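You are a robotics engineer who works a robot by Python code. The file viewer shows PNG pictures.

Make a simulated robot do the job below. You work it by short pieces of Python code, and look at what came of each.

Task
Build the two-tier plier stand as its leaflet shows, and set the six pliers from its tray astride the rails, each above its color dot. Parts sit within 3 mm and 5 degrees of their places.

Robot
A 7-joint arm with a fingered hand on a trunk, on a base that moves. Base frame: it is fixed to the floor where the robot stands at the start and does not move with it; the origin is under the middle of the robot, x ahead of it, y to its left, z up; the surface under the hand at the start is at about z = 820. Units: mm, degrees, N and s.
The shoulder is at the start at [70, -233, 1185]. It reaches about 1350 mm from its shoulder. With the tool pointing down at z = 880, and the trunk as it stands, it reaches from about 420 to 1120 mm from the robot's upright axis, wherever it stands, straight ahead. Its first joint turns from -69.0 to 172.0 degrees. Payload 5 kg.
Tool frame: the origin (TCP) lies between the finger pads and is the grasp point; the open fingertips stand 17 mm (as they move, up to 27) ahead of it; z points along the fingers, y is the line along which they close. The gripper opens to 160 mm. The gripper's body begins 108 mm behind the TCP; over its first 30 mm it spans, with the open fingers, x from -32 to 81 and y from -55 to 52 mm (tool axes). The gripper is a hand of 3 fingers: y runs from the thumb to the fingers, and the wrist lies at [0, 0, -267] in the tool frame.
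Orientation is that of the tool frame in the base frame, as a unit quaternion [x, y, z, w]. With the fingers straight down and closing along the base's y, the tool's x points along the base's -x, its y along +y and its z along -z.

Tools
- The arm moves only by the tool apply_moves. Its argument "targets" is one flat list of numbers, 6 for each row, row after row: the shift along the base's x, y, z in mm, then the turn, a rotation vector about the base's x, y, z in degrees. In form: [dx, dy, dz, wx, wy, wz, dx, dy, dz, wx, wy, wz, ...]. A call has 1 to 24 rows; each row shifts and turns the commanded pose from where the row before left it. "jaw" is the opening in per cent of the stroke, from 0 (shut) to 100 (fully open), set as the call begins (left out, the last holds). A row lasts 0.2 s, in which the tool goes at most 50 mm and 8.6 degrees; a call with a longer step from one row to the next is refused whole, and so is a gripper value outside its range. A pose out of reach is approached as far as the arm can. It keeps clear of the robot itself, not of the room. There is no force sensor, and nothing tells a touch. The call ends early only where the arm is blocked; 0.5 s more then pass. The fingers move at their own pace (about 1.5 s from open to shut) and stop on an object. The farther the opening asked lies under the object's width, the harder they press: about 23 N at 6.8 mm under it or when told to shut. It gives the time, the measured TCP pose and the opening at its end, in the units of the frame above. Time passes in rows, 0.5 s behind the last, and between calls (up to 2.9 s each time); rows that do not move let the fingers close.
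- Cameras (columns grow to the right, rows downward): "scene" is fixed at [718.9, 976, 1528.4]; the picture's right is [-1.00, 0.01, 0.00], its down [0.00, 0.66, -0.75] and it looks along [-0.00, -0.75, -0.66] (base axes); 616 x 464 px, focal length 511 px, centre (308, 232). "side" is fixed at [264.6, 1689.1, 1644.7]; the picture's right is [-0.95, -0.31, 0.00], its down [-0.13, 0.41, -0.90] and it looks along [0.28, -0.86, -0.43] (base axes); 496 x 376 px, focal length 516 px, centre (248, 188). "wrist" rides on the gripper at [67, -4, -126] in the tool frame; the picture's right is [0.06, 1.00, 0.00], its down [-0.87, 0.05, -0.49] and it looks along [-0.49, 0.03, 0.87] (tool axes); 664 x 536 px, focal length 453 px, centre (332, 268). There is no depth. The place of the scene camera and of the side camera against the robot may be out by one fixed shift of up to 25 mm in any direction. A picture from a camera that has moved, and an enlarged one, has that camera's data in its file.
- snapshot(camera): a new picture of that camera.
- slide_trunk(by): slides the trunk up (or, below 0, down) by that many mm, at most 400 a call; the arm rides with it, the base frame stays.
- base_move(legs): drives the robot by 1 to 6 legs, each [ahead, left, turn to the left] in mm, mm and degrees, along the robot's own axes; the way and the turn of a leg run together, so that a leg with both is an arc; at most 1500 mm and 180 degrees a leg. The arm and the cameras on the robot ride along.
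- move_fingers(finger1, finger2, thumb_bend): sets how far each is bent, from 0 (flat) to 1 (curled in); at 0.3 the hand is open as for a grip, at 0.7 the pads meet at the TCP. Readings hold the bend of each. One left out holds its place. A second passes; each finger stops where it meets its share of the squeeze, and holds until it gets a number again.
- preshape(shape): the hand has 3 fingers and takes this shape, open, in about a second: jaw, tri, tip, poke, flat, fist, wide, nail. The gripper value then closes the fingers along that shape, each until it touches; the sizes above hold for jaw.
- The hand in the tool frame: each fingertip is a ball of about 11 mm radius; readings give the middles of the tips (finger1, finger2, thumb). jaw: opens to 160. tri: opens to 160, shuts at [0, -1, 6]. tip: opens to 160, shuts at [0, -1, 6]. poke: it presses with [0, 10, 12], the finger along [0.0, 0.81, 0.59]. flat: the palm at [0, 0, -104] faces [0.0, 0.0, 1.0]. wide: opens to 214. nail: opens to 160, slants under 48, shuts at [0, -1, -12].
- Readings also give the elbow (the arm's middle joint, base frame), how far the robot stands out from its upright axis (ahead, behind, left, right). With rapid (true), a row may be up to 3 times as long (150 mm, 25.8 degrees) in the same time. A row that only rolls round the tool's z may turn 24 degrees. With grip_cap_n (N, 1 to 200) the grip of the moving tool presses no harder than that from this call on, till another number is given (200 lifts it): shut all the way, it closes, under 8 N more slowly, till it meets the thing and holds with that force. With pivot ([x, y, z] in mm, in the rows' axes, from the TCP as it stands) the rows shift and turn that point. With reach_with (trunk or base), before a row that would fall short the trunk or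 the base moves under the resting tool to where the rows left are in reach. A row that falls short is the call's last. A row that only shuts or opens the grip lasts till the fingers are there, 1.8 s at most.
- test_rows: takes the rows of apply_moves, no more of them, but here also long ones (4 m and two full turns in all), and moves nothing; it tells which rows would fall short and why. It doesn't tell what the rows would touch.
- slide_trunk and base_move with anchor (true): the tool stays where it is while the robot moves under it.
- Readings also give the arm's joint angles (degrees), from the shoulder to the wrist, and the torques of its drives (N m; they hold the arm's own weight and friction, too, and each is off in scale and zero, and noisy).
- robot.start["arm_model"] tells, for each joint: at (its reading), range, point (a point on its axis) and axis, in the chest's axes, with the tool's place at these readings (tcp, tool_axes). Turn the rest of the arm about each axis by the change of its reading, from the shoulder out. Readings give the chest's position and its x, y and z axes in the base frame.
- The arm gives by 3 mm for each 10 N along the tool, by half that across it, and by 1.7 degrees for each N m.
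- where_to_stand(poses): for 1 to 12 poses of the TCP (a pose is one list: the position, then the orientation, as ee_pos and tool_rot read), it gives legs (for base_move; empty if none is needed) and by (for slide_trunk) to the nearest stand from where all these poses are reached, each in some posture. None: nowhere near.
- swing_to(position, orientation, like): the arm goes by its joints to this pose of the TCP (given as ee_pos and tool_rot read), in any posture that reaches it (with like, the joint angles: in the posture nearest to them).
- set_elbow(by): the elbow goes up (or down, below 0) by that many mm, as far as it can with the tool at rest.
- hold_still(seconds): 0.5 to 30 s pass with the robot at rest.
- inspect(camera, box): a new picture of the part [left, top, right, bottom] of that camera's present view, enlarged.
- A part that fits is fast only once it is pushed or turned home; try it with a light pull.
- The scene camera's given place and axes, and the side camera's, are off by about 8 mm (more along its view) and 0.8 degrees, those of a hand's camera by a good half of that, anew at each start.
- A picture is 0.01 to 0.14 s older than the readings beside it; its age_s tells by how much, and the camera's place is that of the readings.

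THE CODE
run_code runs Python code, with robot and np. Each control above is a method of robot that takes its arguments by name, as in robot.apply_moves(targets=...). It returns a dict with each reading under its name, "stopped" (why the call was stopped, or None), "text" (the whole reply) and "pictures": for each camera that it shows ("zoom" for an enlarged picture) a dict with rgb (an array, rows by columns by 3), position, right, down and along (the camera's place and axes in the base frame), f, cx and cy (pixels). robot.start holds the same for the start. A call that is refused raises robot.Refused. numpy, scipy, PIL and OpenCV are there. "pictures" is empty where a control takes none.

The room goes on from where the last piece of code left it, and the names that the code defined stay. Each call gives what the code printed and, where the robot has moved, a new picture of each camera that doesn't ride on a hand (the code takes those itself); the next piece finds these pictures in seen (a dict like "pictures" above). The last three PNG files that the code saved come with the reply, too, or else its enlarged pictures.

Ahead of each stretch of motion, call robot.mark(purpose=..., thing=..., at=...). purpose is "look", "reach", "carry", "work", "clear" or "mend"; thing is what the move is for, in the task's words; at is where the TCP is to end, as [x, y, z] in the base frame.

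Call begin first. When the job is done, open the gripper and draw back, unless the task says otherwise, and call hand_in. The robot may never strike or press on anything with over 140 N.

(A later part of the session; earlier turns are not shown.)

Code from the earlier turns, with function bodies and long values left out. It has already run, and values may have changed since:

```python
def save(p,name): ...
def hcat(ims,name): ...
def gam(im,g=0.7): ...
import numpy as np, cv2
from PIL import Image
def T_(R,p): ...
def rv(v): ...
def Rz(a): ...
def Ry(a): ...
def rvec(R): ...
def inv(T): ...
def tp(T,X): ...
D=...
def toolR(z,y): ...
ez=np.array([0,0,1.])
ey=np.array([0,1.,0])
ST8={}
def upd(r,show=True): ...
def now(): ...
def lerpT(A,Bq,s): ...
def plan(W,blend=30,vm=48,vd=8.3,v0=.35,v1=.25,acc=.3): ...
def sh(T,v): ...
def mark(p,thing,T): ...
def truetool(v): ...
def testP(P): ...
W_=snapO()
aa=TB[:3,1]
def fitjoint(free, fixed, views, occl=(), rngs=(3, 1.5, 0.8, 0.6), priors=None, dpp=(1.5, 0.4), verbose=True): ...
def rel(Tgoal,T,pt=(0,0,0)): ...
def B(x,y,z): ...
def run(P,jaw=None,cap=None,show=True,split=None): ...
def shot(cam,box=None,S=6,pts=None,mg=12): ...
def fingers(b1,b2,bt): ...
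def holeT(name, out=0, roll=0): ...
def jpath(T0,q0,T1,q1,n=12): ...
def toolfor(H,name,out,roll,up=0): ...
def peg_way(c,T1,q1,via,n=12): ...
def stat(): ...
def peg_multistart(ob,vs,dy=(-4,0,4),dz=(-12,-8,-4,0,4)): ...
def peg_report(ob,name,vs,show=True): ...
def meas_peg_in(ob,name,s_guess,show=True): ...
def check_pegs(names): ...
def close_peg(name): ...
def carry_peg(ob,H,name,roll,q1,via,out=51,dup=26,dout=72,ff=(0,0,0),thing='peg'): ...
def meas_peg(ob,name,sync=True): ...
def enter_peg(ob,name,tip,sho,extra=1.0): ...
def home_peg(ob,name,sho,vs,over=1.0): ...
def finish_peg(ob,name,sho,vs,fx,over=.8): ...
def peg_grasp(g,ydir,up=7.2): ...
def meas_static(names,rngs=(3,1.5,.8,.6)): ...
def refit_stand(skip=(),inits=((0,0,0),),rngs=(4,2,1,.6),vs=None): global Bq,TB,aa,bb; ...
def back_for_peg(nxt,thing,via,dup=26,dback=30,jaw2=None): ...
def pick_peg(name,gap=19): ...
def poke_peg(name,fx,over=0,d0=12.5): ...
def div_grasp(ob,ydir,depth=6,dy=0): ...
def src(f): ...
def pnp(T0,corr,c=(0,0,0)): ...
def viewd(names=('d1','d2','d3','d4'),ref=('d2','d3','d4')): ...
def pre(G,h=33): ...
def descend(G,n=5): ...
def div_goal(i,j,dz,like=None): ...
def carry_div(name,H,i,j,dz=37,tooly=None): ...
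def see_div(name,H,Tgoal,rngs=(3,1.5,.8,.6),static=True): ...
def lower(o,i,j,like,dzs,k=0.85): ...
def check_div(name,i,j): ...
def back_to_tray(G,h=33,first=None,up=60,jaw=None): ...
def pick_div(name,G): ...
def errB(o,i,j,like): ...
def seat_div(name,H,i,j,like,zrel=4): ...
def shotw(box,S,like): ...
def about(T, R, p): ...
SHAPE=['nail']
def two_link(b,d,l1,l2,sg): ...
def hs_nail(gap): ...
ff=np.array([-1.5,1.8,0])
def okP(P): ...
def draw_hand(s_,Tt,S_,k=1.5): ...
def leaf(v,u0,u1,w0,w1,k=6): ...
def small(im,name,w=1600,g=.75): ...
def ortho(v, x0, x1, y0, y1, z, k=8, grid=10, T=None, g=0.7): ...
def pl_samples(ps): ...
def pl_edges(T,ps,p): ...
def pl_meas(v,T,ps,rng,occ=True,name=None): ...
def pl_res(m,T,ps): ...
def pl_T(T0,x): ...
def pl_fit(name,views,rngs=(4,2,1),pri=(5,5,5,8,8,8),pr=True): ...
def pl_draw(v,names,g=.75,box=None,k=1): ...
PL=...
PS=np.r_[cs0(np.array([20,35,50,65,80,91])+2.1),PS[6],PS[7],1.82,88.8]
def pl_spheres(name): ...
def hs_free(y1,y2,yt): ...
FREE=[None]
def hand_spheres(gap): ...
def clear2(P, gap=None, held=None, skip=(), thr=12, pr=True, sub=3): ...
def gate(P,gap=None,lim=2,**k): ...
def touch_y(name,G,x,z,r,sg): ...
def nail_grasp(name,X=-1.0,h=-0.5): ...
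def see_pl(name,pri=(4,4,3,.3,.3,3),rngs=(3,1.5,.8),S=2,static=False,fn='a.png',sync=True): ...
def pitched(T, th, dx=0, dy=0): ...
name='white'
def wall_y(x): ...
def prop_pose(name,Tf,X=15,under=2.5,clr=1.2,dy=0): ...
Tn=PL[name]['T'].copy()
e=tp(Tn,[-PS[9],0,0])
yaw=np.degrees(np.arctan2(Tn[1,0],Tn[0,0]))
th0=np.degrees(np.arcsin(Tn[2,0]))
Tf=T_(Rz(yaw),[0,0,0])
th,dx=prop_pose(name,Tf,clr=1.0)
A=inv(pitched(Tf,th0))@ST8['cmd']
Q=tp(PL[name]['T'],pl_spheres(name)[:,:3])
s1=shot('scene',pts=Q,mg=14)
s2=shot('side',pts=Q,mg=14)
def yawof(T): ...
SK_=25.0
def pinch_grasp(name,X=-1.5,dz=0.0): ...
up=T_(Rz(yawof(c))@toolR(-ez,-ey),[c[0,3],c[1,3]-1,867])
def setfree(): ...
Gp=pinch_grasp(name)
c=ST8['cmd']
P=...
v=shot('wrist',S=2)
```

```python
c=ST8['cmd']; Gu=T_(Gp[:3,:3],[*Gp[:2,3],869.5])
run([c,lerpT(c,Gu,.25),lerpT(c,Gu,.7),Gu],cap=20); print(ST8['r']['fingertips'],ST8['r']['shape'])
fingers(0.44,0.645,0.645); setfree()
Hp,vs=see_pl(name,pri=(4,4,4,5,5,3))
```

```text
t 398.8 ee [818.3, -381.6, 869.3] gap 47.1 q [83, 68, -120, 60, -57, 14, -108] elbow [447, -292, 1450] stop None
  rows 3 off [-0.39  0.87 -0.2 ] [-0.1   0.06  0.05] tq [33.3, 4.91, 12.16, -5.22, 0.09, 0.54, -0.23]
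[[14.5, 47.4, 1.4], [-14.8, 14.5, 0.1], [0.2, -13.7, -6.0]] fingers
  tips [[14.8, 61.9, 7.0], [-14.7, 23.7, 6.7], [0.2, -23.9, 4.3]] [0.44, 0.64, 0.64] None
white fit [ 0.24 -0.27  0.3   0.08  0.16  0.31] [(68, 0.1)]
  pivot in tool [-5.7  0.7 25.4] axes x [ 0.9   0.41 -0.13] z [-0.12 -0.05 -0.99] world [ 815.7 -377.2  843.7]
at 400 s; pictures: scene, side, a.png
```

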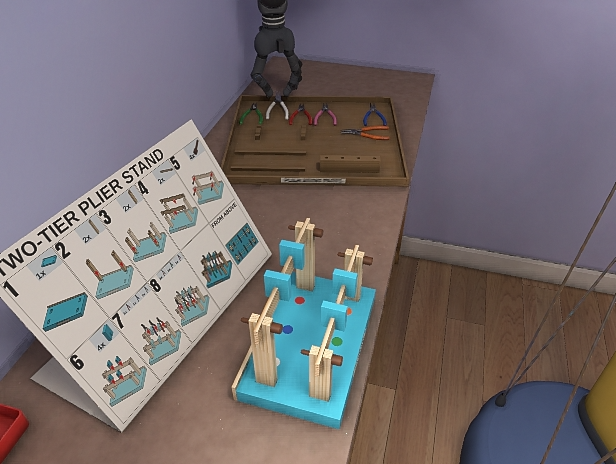

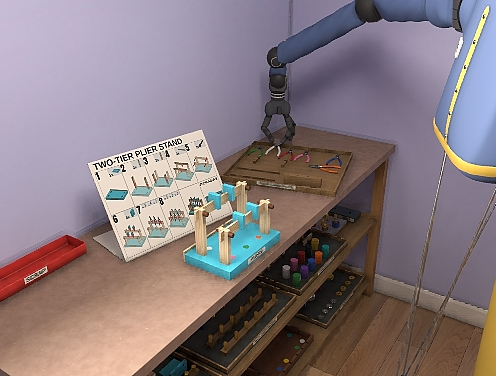

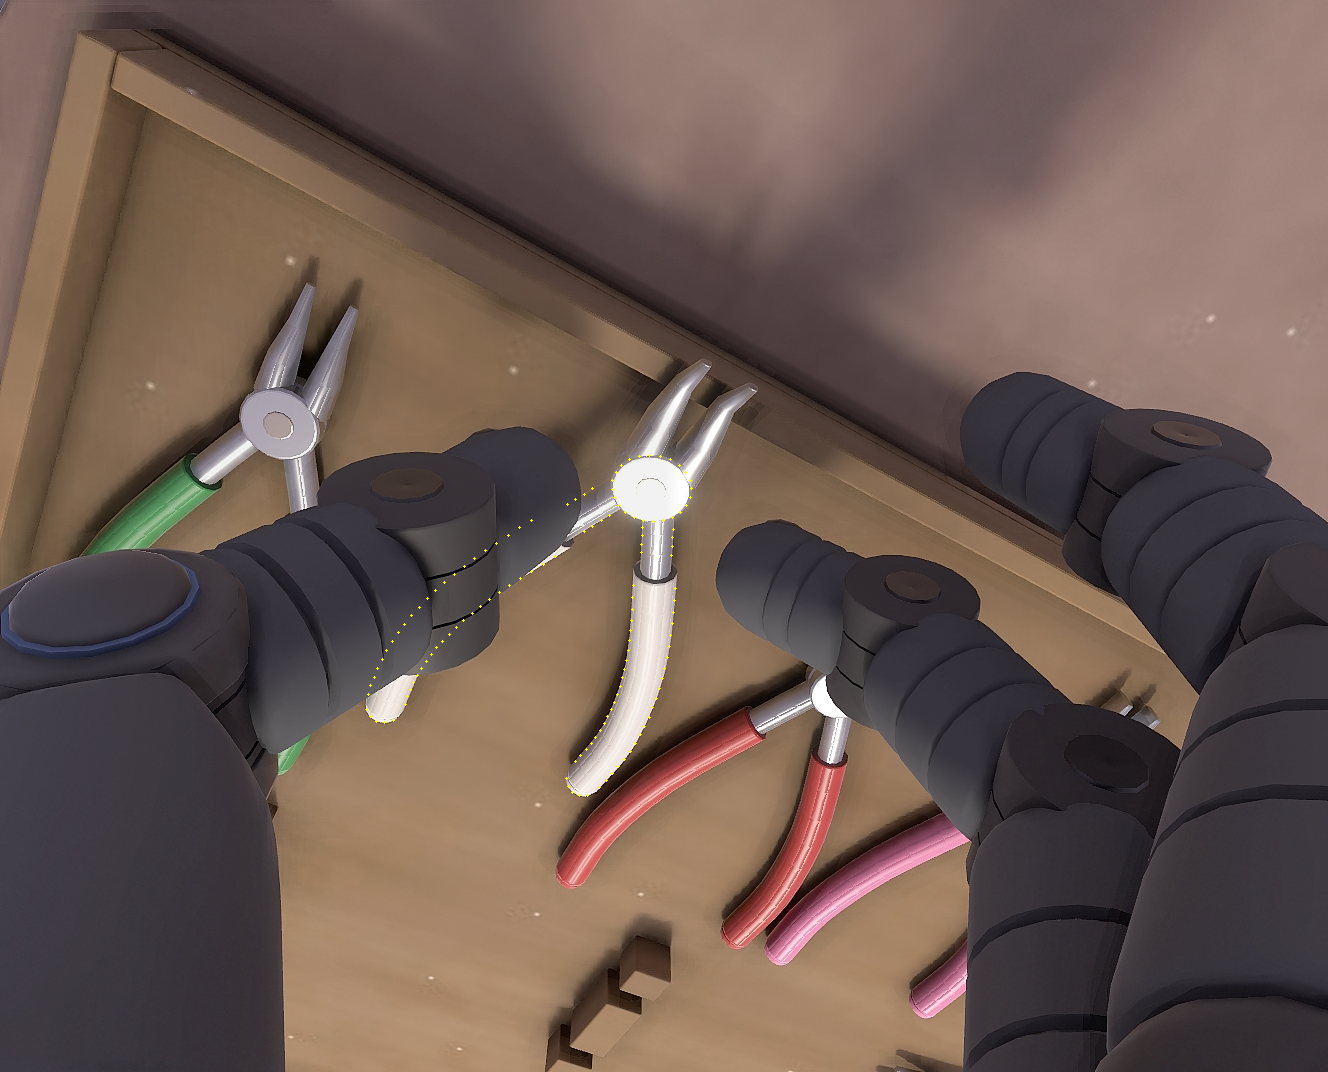

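```python
def fing(**k):
    r=upd(robot.move_fingers(**k),False); setfree(); print('  tips',r['fingertips'],r['bend'],r['stopped'],'t',r['time']); return r
Gp=pinch_grasp(name,X=-1.5,dz=.2)
P=descend(Gp,4); gate(P,lim=0.3); run(P,cap=4)
Hp,vs=see_pl(name,pri=(3,3,3,2,2,2),fn='b.png'); print('want',tp(inv(Gp),PL[name]['T'][:3,3]).round(1))
e=tp(inv(pinch_grasp(name,X=-1.5,dz=.2)),ST8['cmd'][:3,3]); print('err',e); assert np.abs(e).max()<1.3
fing(finger2=0.70,thumb_bend=0.70)
Hp,vs=see_pl(name,pri=(3,3,3,3,3,3),sync=False)
u=shot('wrist',[230,170,430,370],S=5); small(u['rgb'],'c.png',g=.65)
```

```text
clear 4 {'white': (4.1, 4.0, [0, -24, 5]), 'tray': (1.8, 4.0, [-15, 27, 3]), 'table': (6.3, 4.0, [-6, -30, 20])}
every row is in reach
t 400.9 ee [818.2, -382.1, 849.3] gap 72.1 q [81, 67, -119, 58, -55, 15, -109] elbow [457, -290, 1439] stop None
  rows 4 off [-0.76  0.59  0.1 ] [-0.04  0.16  0.12] tq [33.87, 7.12, 12.74, -6.87, 0.22, 0.23, -0.36]
white fit [ 0.26  0.37 -0.71 -0.15 -0.13 -0.18] [(93, 0.1)]
  pivot in tool [-6.6  0.4  6. ] axes x [ 0.9   0.42 -0.14] z [-0.13 -0.05 -0.99] world [ 816.  -376.9  843. ]
want [-6.6  0.2  6.2]
err [ 0.22  0.19 -0.51]
  tips [[14.8, 61.9, 7.0], [-15.3, 17.5, 7.8], [0.5, -15.8, 6.1]] [0.44, 0.66, 0.69] None t 402.2
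white fit [-0.46 -0.13 -0.05  0.02  0.07 -0.27] [(66, 0.1)]
  pivot in tool [-6.6  1.   6. ] axes x [ 0.89  0.43 -0.14] z [-0.12 -0.06 -0.99] world [ 815.5 -377.   842.9]
at 402 s; pictures: scene, side, b.png, a.png, c.png
```

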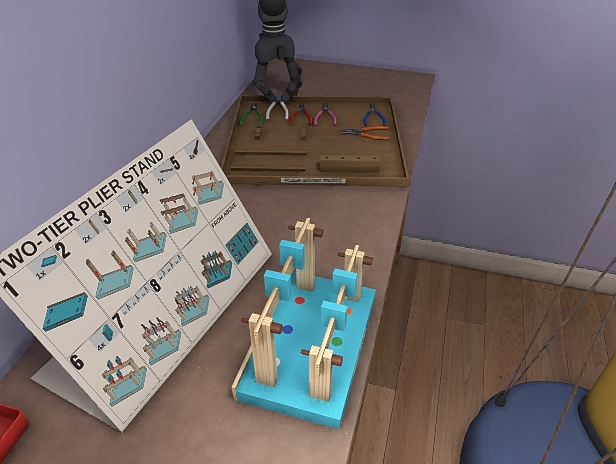

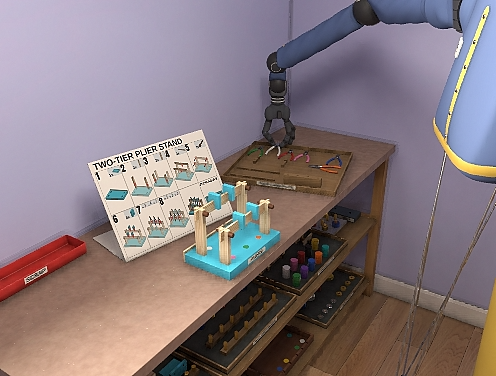

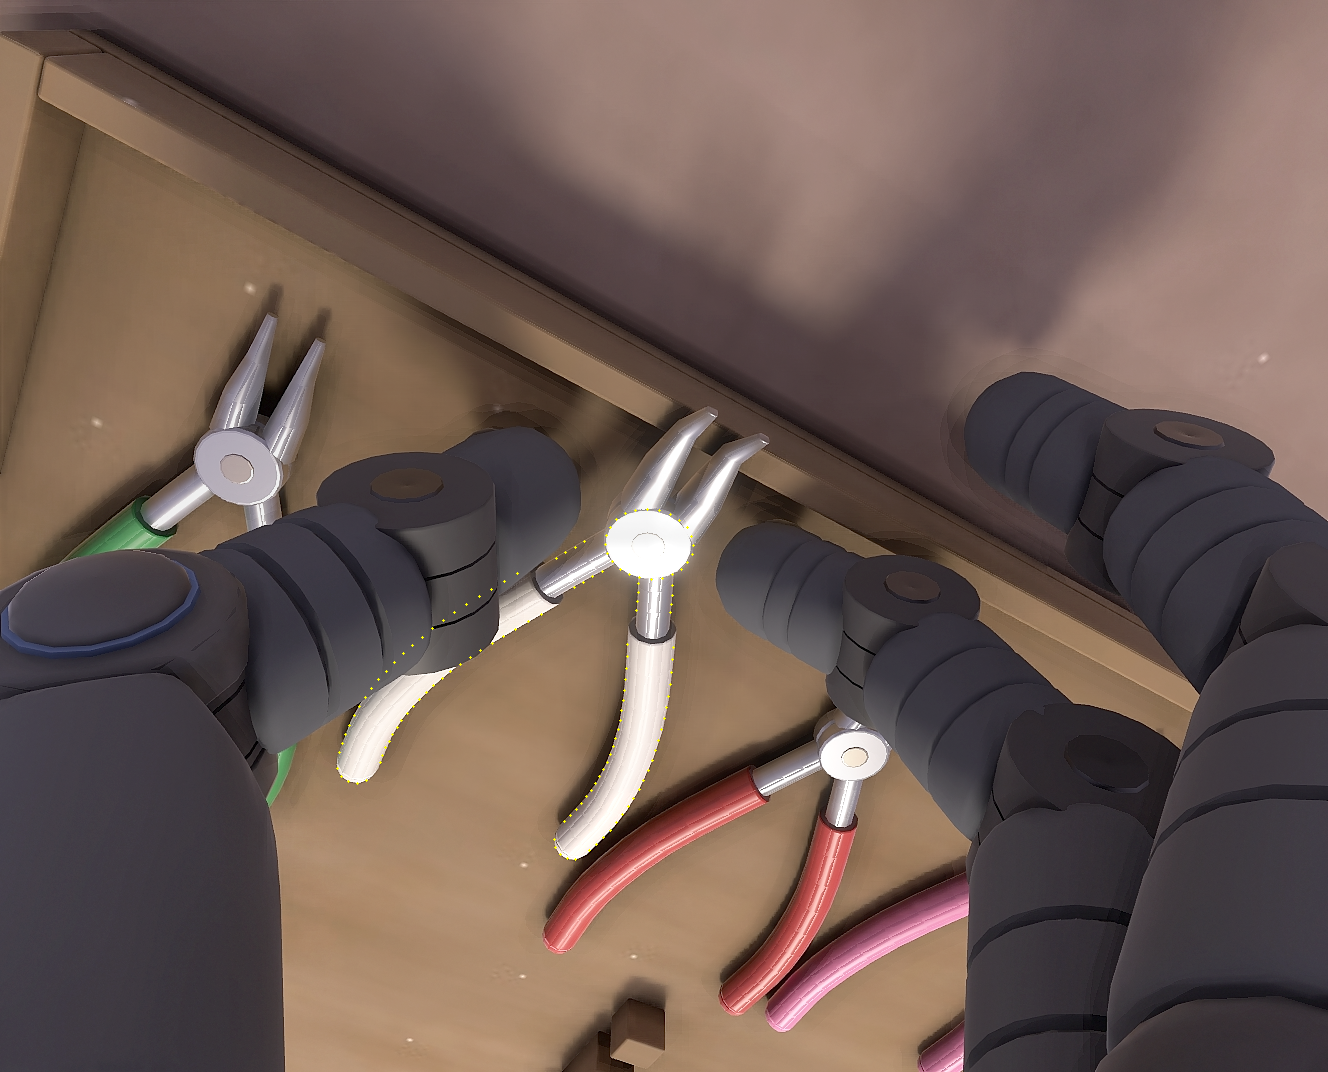

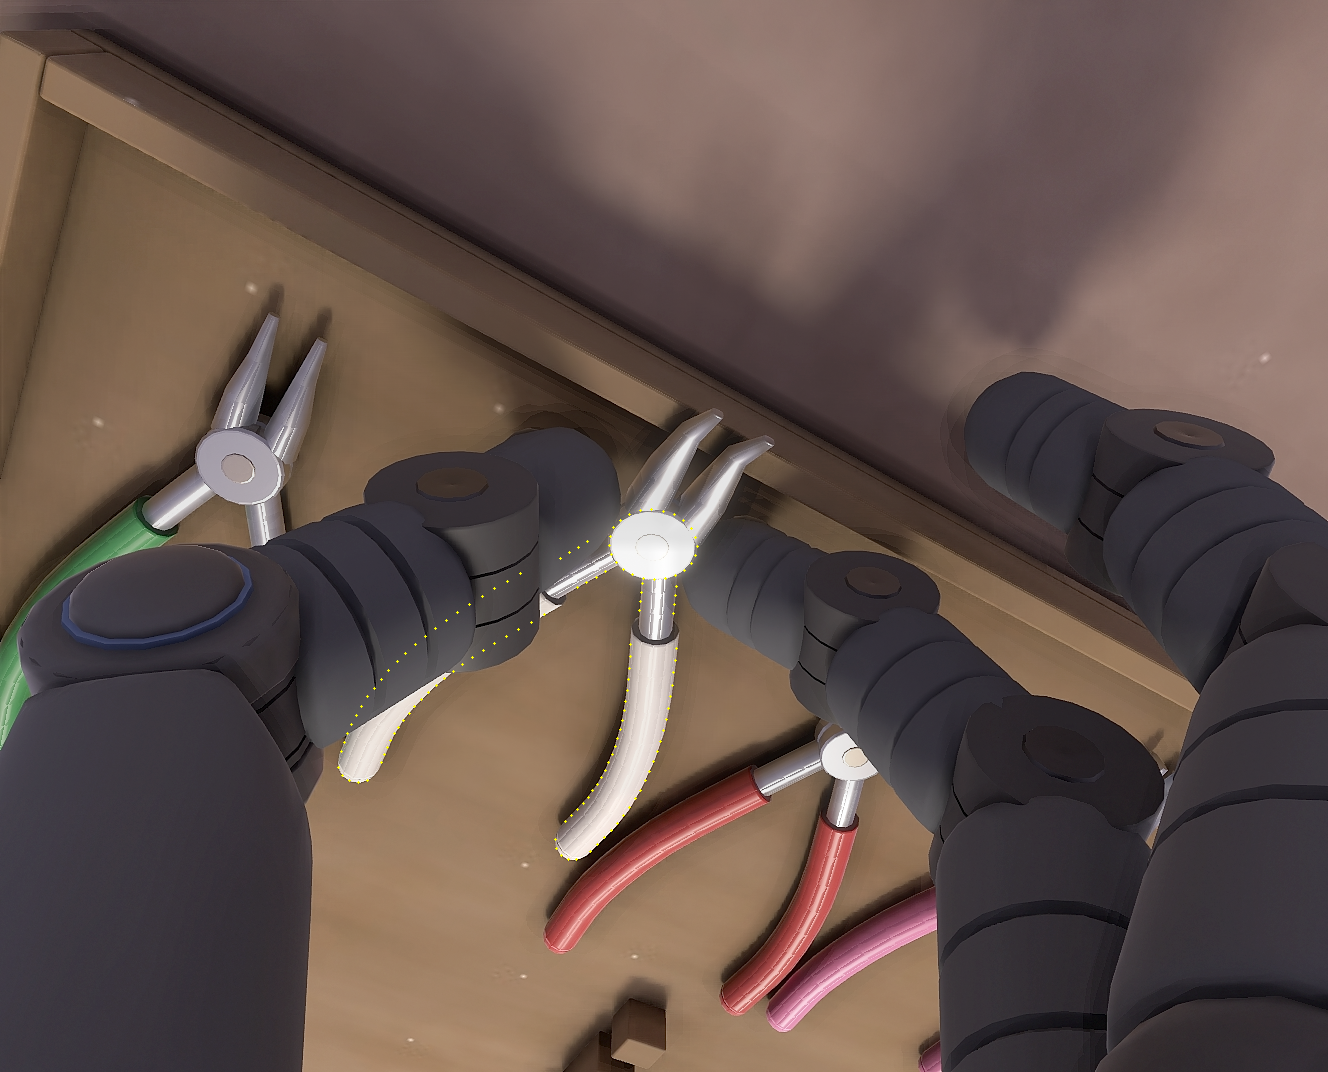

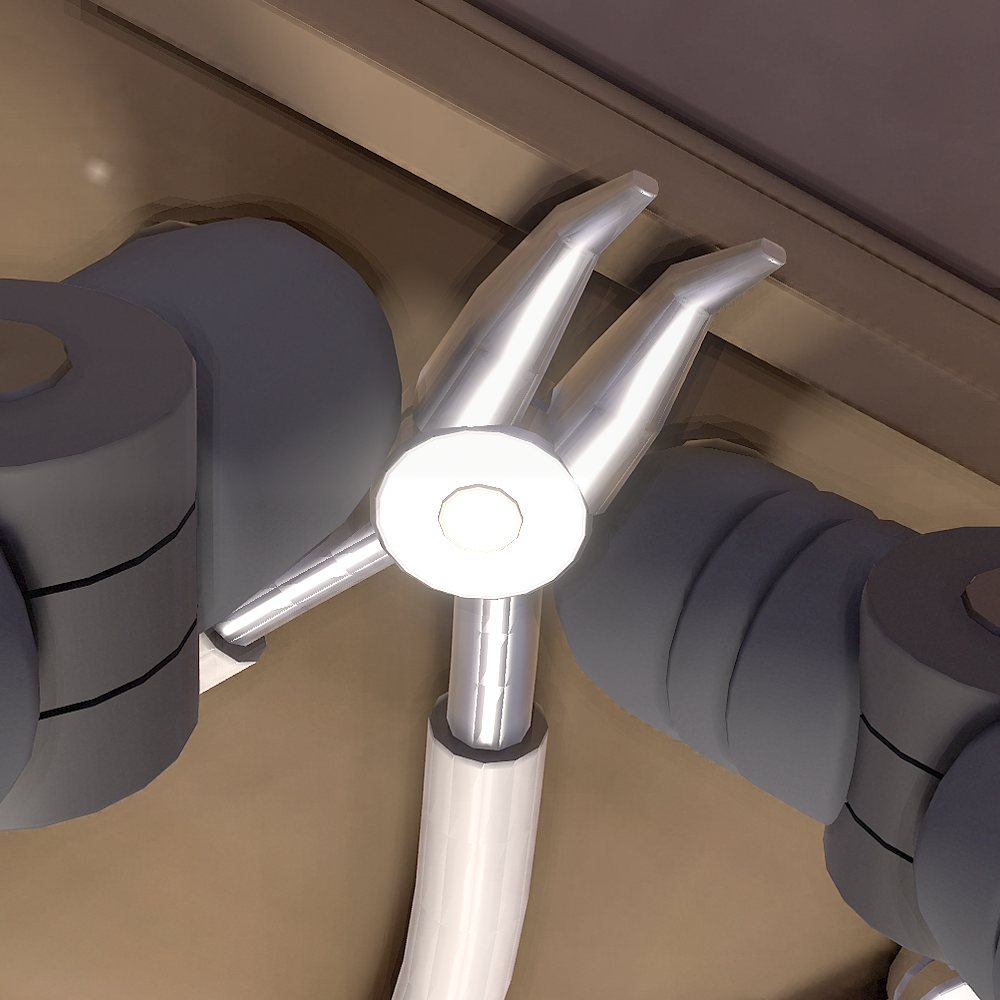

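```python
def arc_setup(name):
    T=PL[name]['T']; t=np.array(ST8['r']['fingertips']); m=(t[1]+t[2])/2; m[2]=6.3
    p=tp(ST8['cmd'],m); e=tp(T,[-PS[9],0,0]); d=p-e; r=np.linalg.norm(d); h=d*[1,1,0]; h/=np.linalg.norm(h)
    return dict(c0=ST8['cmd'].copy(),p=p,e=e,r=r,h=h,th0=np.degrees(np.arcsin(d[2]/r)),T0=T.copy(),m=m)
def arc_hand(a,th,dr=0): return sh(a['c0'],a['e']+(a['r']+dr)*(a['h']*np.cos(np.radians(th))+ez*np.sin(np.radians(th)))-a['p'])
def arc_pl(a,th,dr=0):
    R=rv(np.cross(a['h'],ez)*(th-a['th0'])); T=a['T0']; return sh(T_(R@T[:3,:3],a['e']+R@(T[:3,3]-a['e'])),dr*(a['h']*np.cos(np.radians(th))+ez*np.sin(np.radians(th))))
AR=arc_setup(name); print(AR['r'],AR['th0'])
def slot(i,j,dz=0):  # hanging pose: head up, the tray's upper face to the left
    Rr=W_['R1' if i>0 else 'R2']['T']; a=Rr[:3,0]*np.sign(Rr[:3,0]@aa); a[2]=0; a/=np.linalg.norm(a)
    top=tp(Rr,[0,0,D['rh']]); dot=B(i*D['row']/2,j*D['dot'],0); p=top+a*((dot-top)@a)
    return T_(np.array([ez,np.cross(a,ez),a]).T,p+ez*(10.1+dz))
mark('carry','white pliers',slot(1,1)[:3,3]+[0,0,4])
P=[ST8['cmd']]+[arc_hand(AR,t) for t in(11,17,26,37,47)]; okP(P); run(P); print(ST8['r']['fingertips']); setfree()
PL[name]['T']=arc_pl(AR,47)
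Q=tp(PL[name]['T'],pl_spheres(name)[:,:3]); s1=shot('scene',pts=Q,mg=22); s2=shot('side',pts=Q,mg=22)
hcat([pl_draw(s1,[name],box=[0,0,2000,2000],k=1.5),pl_draw(s2,[name],box=[0,0,2000,2000],k=1.5)],'b.png')
Hp,vs=see_pl(name,pri=(3,3,3,6,6,6),sync=False)
```

```text
88.09081130639855 7.74957785334034
every row is in reach
t 403.7 ee [818.3, -356.3, 901.9] gap 61.2 q [87, 70, -119, 65, -60, 11, -107] elbow [436, -305, 1467] stop None
  rows 5 off [-0.93 -0.89  0.35] [-0.12  0.22  0.12] tq [33.35, 1.27, 13.49, -4.91, 0.01, 0.45, -0.33]
[[14.8, 61.9, 7.0], [-15.3, 17.5, 7.8], [0.4, -12.6, 4.5]]
white fit [ 0.96 -6.88  8.44  2.75 -5.47  0.44] [(46, 0.05)]
  pivot in tool [-0.3  2.7 -2.4] axes x [ 0.62  0.36 -0.7 ] z [-0.66 -0.24 -0.71] world [ 816.6 -356.4  904.3]
at 404 s; pictures: scene, side, b.png, a.png
```

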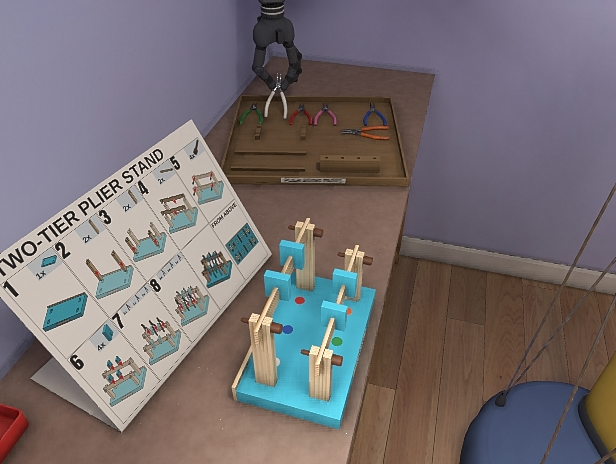

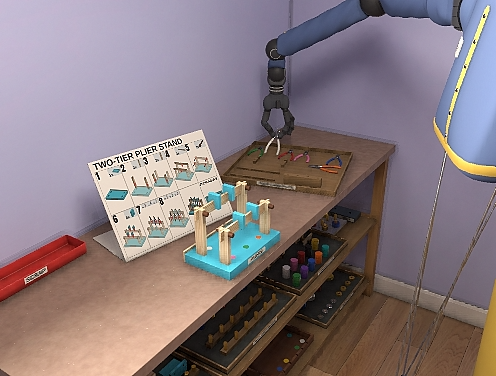

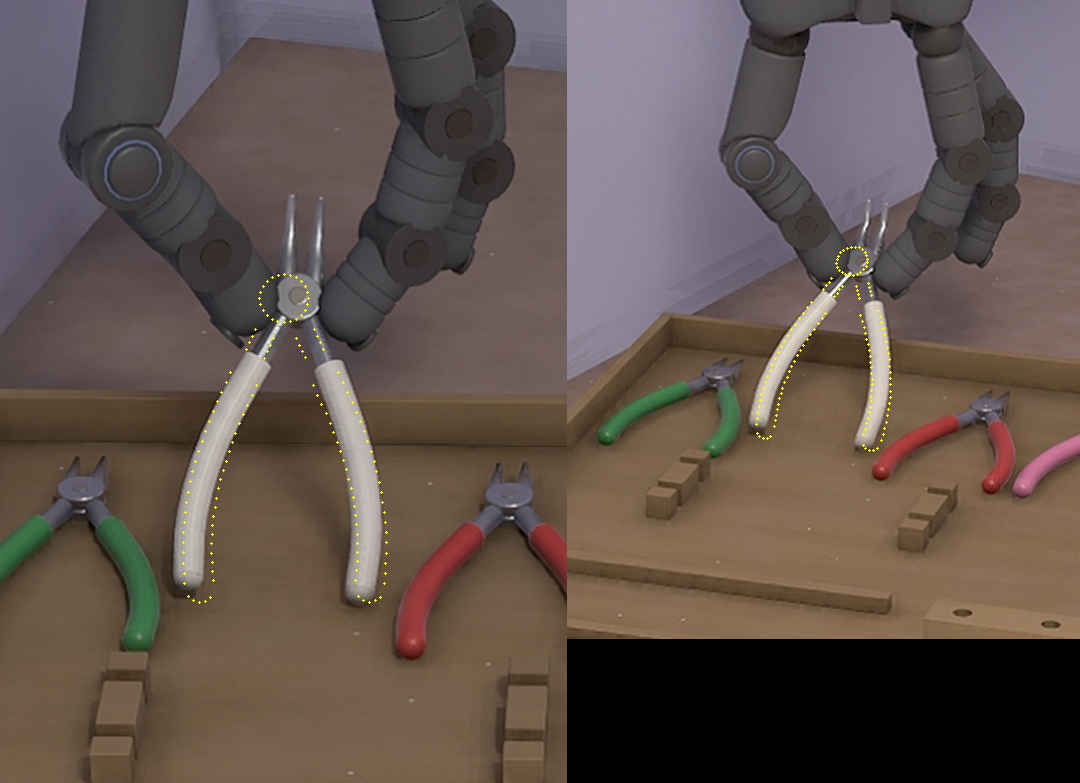

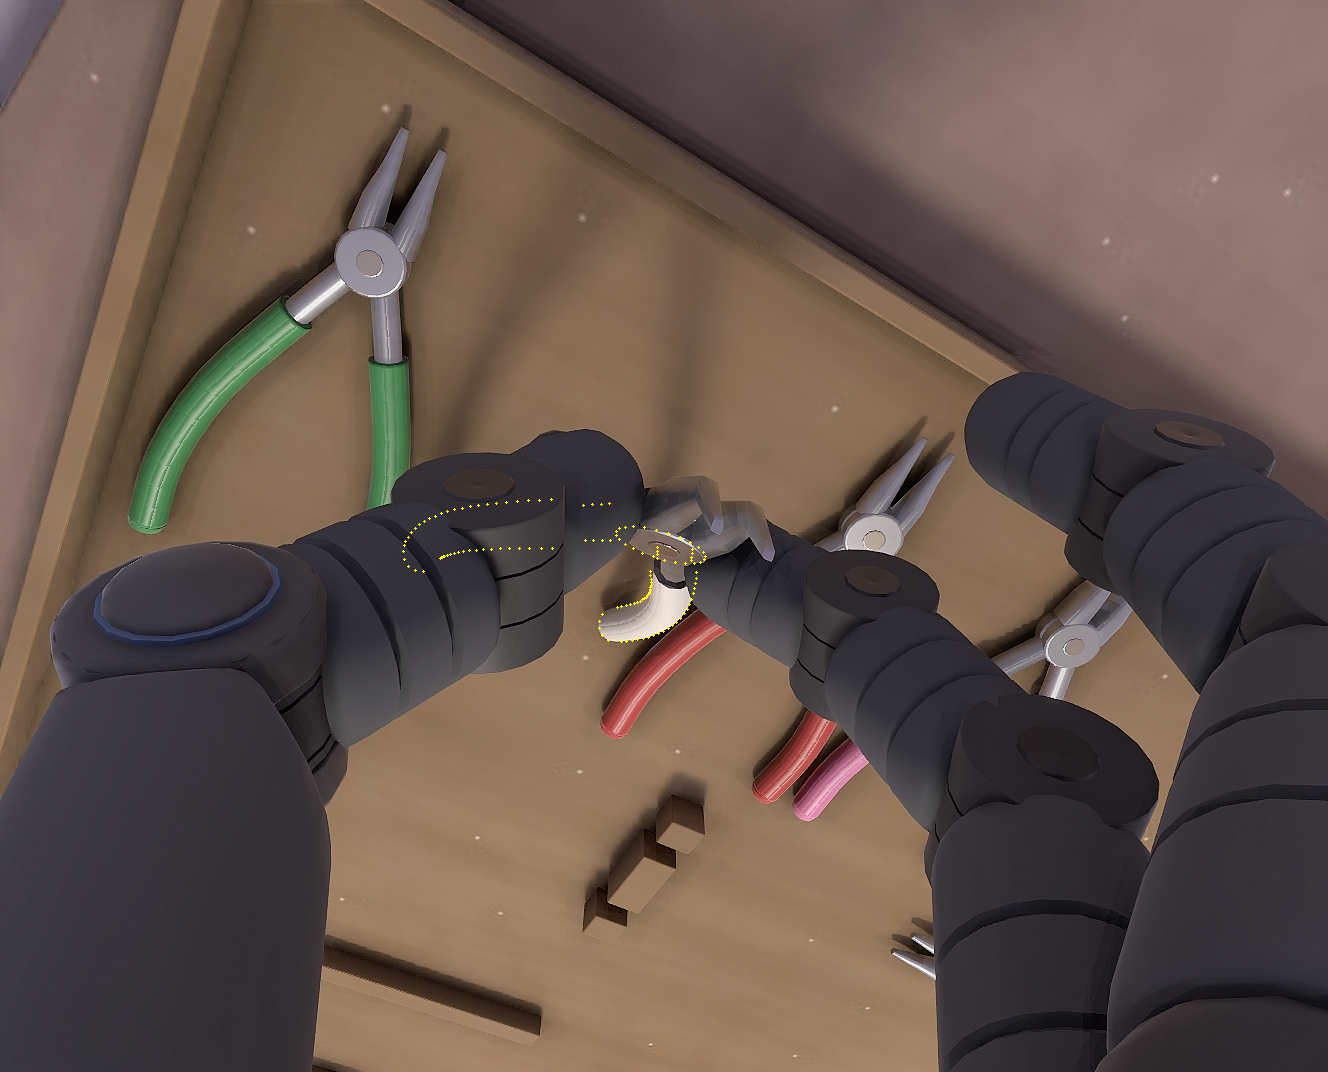

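```python
PL[name]['T']=arc_pl(AR,47)
def static_pl(name,pri=(4,4,4,8,8,8),rngs=(5,2.5,1.2),fn='b.png',mg=20):
    Q=tp(PL[name]['T'],pl_spheres(name)[:,:3]); vs=[shot('scene',pts=Q,mg=mg),shot('side',pts=Q,mg=mg)]
    pl_fit(name,vs,pri=pri,rngs=rngs)
    if fn:
        k=min(1.6,1100/vs[0]['rgb'].shape[0]); hcat([pl_draw(s,[name],box=[0,0,3000,3000],k=k) for s in vs],fn)
    return vs
P=[ST8['cmd']]+[arc_hand(AR,t,-1.5) for t in(53,63,74,84,90)]+[sh(arc_hand(AR,91,-1.5),[0,0,h]) for h in(5,14)]
okP(P); run(P); print(ST8['r']['fingertips']); setfree()
PL[name]['T']=sh(arc_pl(AR,90),[0,0,15])
vs=static_pl(name); T=PL[name]['T']; print(T.round(2)); print('in tool',(inv(ST8['cmd'])@T).round(2))
v=shot('wrist',S=2); Image.fromarray(pl_draw(v,[name])).save('a.png')
```

```text
every row is in reach
t 405.5 ee [816.8, -294.0, 938.2] gap 61.1 q [90, 71, -117, 74, -64, 6, -101] elbow [422, -313, 1484] stop None
  rows 7 off [-2.68 -0.17  0.5 ] [-0.12  0.22  0.12] tq [34.52, -3.84, 17.01, -4.46, 0.14, 0.39, -0.27]
[[14.8, 61.9, 7.0], [-15.3, 17.5, 7.8], [1.1, -12.3, 5.2]]
white fit [-5.45 10.1   0.8   4.7  -5.67 -5.45] [(106, 0.31), (101, 0.29)]
[[  -0.1     0.99    0.09  810.41]
 [  -0.08   -0.1     0.99 -278.78]
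 [   0.99    0.09    0.08  935.42]
 [   0.      0.      0.      1.  ]]
in tool [[  0.03   0.52  -0.86 -17.49]
 [  0.12  -0.85  -0.51   1.72]
 [ -0.99  -0.09  -0.08   2.28]
 [  0.     0.     0.     1.  ]]
at 405 s; pictures: scene, side, b.png, a.png
```

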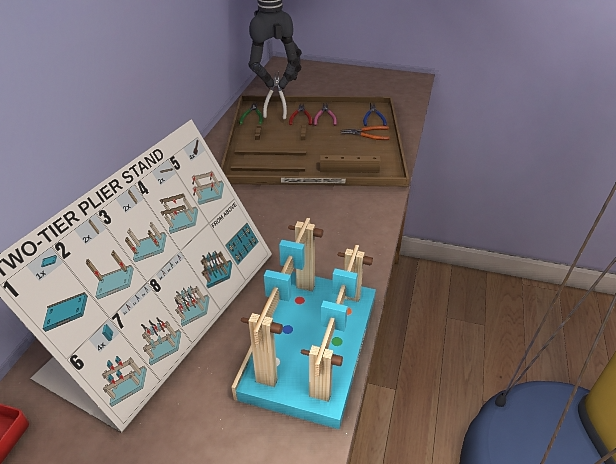

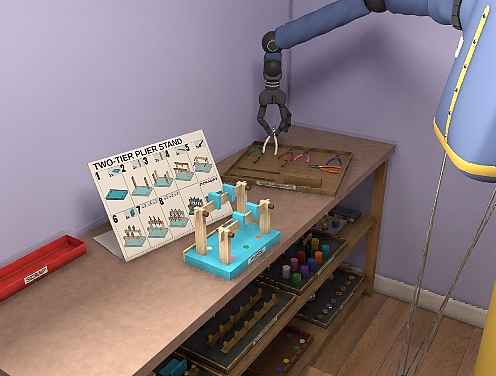

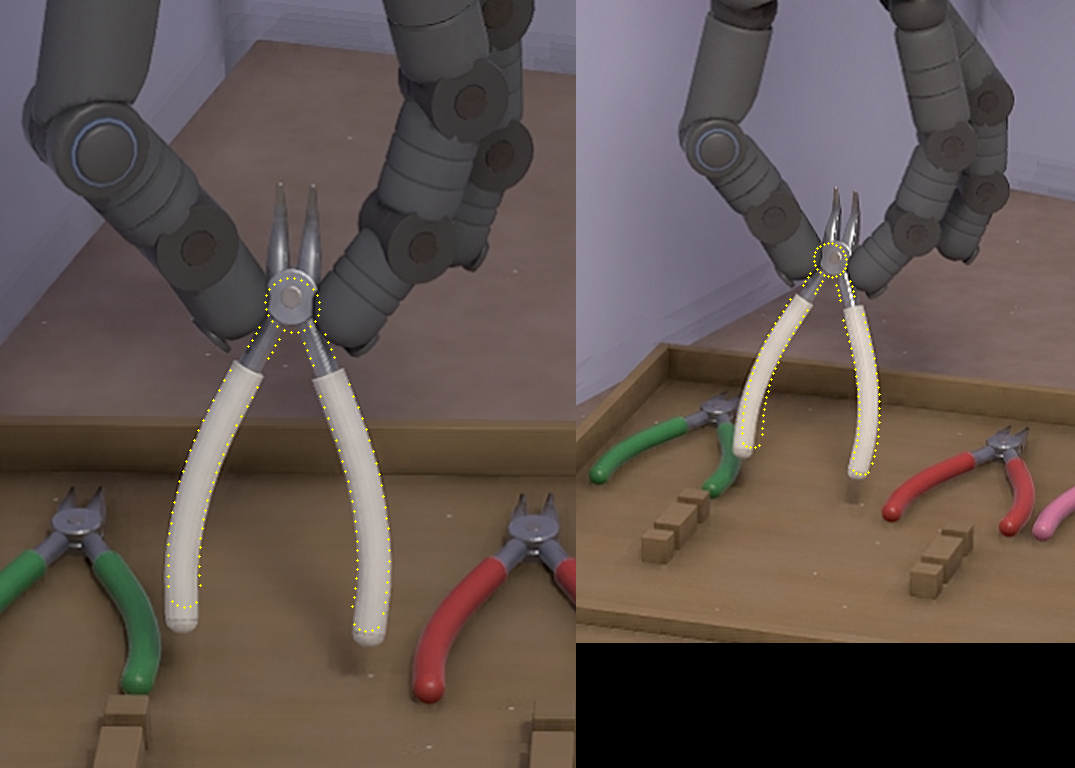

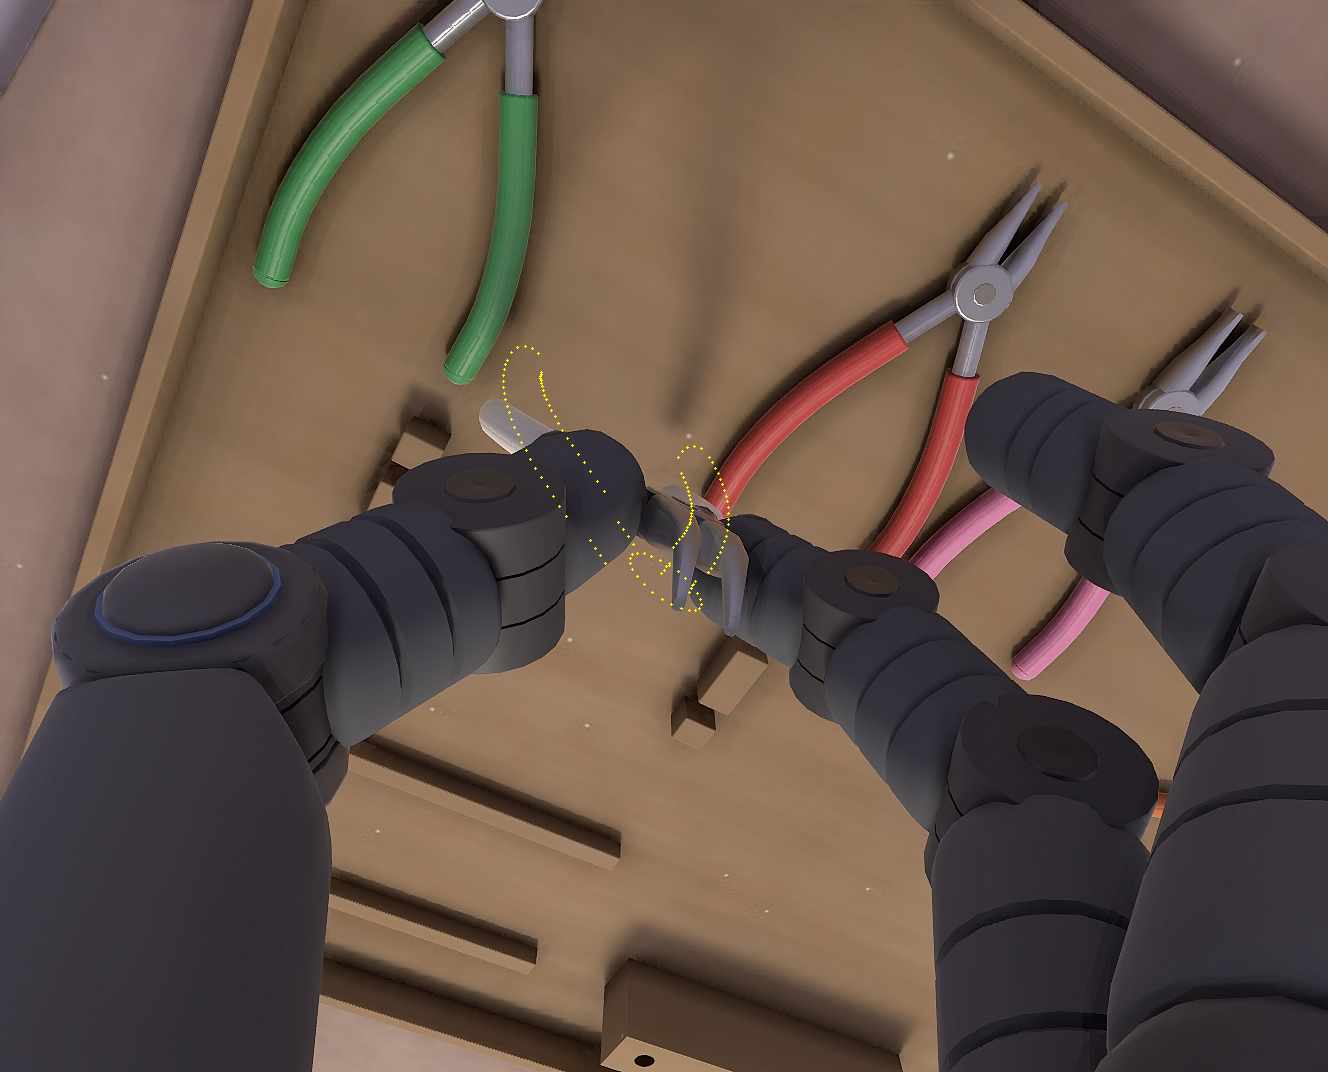

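```python
def hang_guess(tilt,roll=0,yaw=0,piv=(-6.3,3.0,2.5)):
    # in the tool: head up (-z), upper face toward -x (turned by the skew); tilt>0: handles trail to the upper-face side
    R0=Rz(SK_+yaw)@np.array([[0,0,-1.],[0,-1,0],[-1,0,0]]).T
    return T_(R0@Ry(tilt)@Rz(roll),piv)
def pl_cost(name,vs,rng=1.2):
    T=PL[name]['T']; c=0;n=0
    for v in vs:
        m=pl_meas(v,T,PS,rng,name=name); r=pl_res(m,T,PS); n+=(np.abs(r)<.45).sum()
    return n
def fit_hang(name,vs,Tt,tilts=(-6,0,6,12,18,24),rolls=(-5,0,5),piv=(-6.3,3.0,2.5),pri=(1.5,1.5,1.5,4,4,3)):
    best=None
    for t in tilts:
        for r in rolls:
            PL[name]['T']=Tt@hang_guess(t,r,piv=piv); pl_fit(name,vs,pri=pri,rngs=(3,1.5),pr=False); n=pl_cost(name,vs)
            if best is None or n>best[0]: best=(n,PL[name]['T'].copy(),t,r)
    PL[name]['T']=best[1]; pl_fit(name,vs,pri=pri,rngs=(1.2,.8)); T=PL[name]['T']; Hp=inv(Tt)@T
    print('  inliers',best[0],best[2:],'pivot in tool',Hp[:3,3].round(1),'turn from ideal hang (own axes: about length, width, face)',rvec(hang_guess(0)[:3,:3].T@Hp[:3,:3]).round(1)); return Hp
print(hang_guess(10).round(2),np.linalg.det(hang_guess(0)[:3,:3]))
v=shot('wrist',S=2); vs3=[v]+vs; Tt=truetool(v)
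Hp=fit_hang(name,vs3,Tt)
Image.fromarray(pl_draw(v,[name])).save('a.png'); hcat([pl_draw(s,[name],box=[0,0,3000,3000],k=1.6) for s in vs],'b.png')
```

```text
[[ 0.16  0.42 -0.89 -6.3 ]
 [ 0.07 -0.91 -0.42  3.  ]
 [-0.98  0.   -0.17  2.5 ]
 [ 0.    0.    0.    1.  ]] 1.0000000000000002
white fit [-0.3   0.11 -0.47  0.06 -0.21 -0.07] [(61, 0.2), (110, 0.19), (112, 0.12)]
  inliers 231 (18, -5) pivot in tool [-6.6  5.4  6.3] turn from ideal hang (own axes: about length, width, face) [-1.1 21.  -4.7]
at 405 s; pictures: a.png, b.png
```

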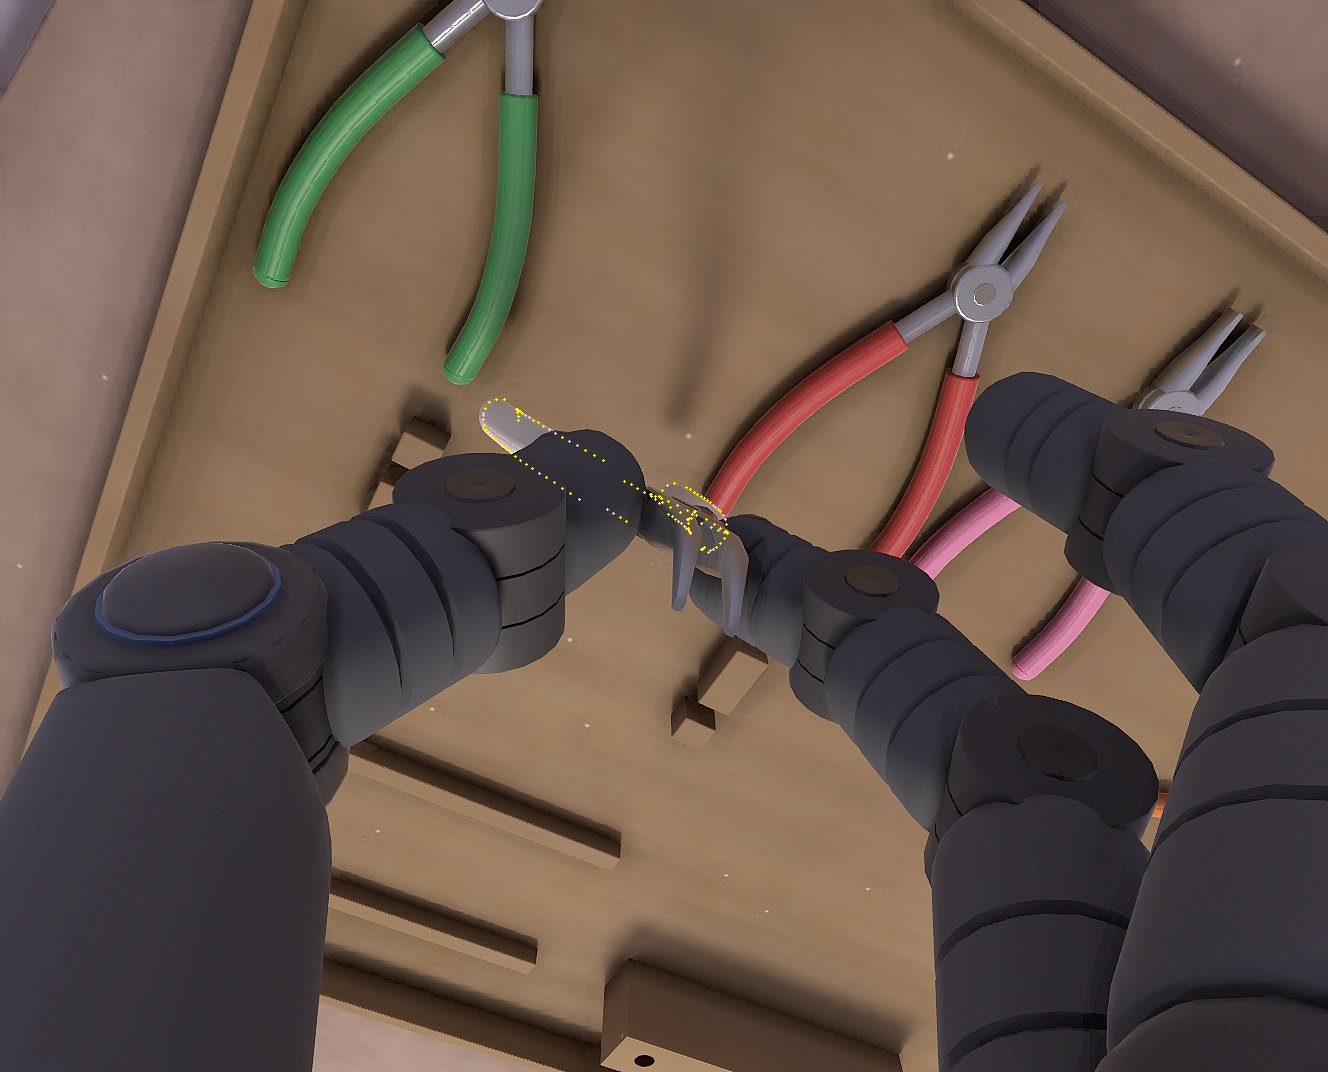

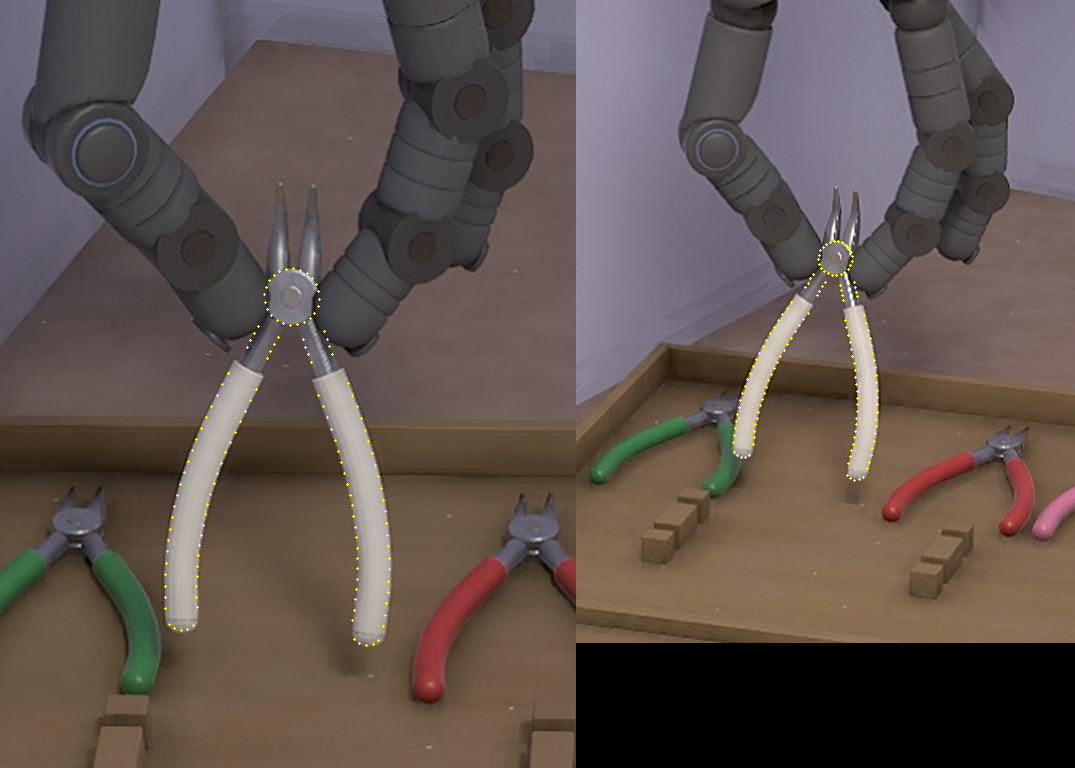

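```python
def carry_pl(name,Hp,i,j,dz=97,comp=None):
    Hi=hang_guess(0,piv=Hp[:3,3]) if comp is None else comp
    G=sh(slot(i,j,dz)@inv(Hi),ff); c=ST8['cmd']; top=max(G[2,3]+22,1135)
    W=[c,sh(c,[-8,25,50]),T_(lerpT(c,G,.6)[:3,:3],[min(735,G[0,3]),230,top]),T_(G[:3,:3],[*G[:2,3],top]),G]
    P=plan(W,blend=45,v0=.2,v1=.12,acc=.16,vm=46); print(len(P)); gate(P[1:],held=(name,Hp),lim=4,thr=25); return P
Hw=Hp.copy(); Hw[:3,3]=(-6.8,3.5,5)
ff=np.array([-1,1,0])
P=carry_pl(name,Hw,1,1); run(P); print(ST8['r']['fingertips']); setfree()
def see_hang(name,Hg,i,j,multi=True,fn='a.png'):
    v=shot('wrist',S=2); fx=[W_[k] for k in W_ if W_[k]['kind'] and W_[k]['T'][1,3]>200]
    fitjoint([],fx,[v],rngs=(4,2,1,.6),dpp=(1.5,.3),verbose=False); Tt=truetool(v); print('true-cmd',(Tt[:3,3]-ST8['cmd'][:3,3]).round(1))
    PL[name]['T']=Tt@Hg; Q=tp(PL[name]['T'],pl_spheres(name)[:,:3]); vs=[v,shot('scene',pts=Q,mg=22),shot('side',pts=Q,mg=22)]
    if multi: Hp=fit_hang(name,vs,Tt,piv=Hg[:3,3])
    else: pl_fit(name,vs,pri=(2,2,2,4,4,4),rngs=(3,1.5,.8)); Hp=inv(Tt)@PL[name]['T']; print('  pivot in tool',Hp[:3,3].round(1),rvec(hang_guess(0)[:3,:3].T@Hp[:3,:3]).round(1))
    rel(slot(i,j),PL[name]['T'],[-10.1,0,0])
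    k=min(1.3,900/vs[1]['rgb'].shape[0]); hcat([pl_draw(s,[name],box=[0,0,3000,3000],k=k) for s in vs[1:]],'b.png'); Image.fromarray(pl_draw(v,[name])).save(fn)
    return Hp,vs,Tt
Hw,vs,Tt=see_hang(name,Hw,1,1)
```

```text
26
clear 24 {'held-red': (21.9, 0.0, [-44, 7, 90]), 'held-green': (24.1, 0.0, [-21, -40, 86]), 'held-spacers2': (24.3, 0.0, [-21, -40, 86]), 'held-A': (18.6, 24.0, [-44, 7, 90]), 'held-pA': (22.2, 24.0, [-44, 7, 90]), 'held-R1': (23.9, 24.0, [-44, 7, 90])}
every row is in reach
t 412.7 ee [780.7, 517.9, 1103.4] gap 60.5 q [102, 18, -113, 96, -70, 10, -11] elbow [678, 123, 1607] stop None
  rows 25 off [-0.83 -0.14 -2.05] [0.14 0.34 0.13] tq [53.77, -0.74, 18.9, -3.99, 0.47, 0.82, -0.33]
[[14.8, 61.9, 7.0], [-15.3, 17.5, 7.8], [1.1, -12.3, 5.2]]
true-cmd [ 0.4 -2.8 -1.4]
white fit [ 0.    0.05 -0.01 -0.05  0.01  0.01] [(101, 0.19), (95, 0.2), (91, 0.28)]
  inliers 244 (6, -5) pivot in tool [-5.1  4.8  6. ] turn from ideal hang (own axes: about length, width, face) [-1.7  9.3 -4.1]
from its place (back,left,up): [ 0.24 -2.35 94.85] turn [ 9.4  -3.89 -1.61]
at 413 s; pictures: scene, side, b.png, a.png
```

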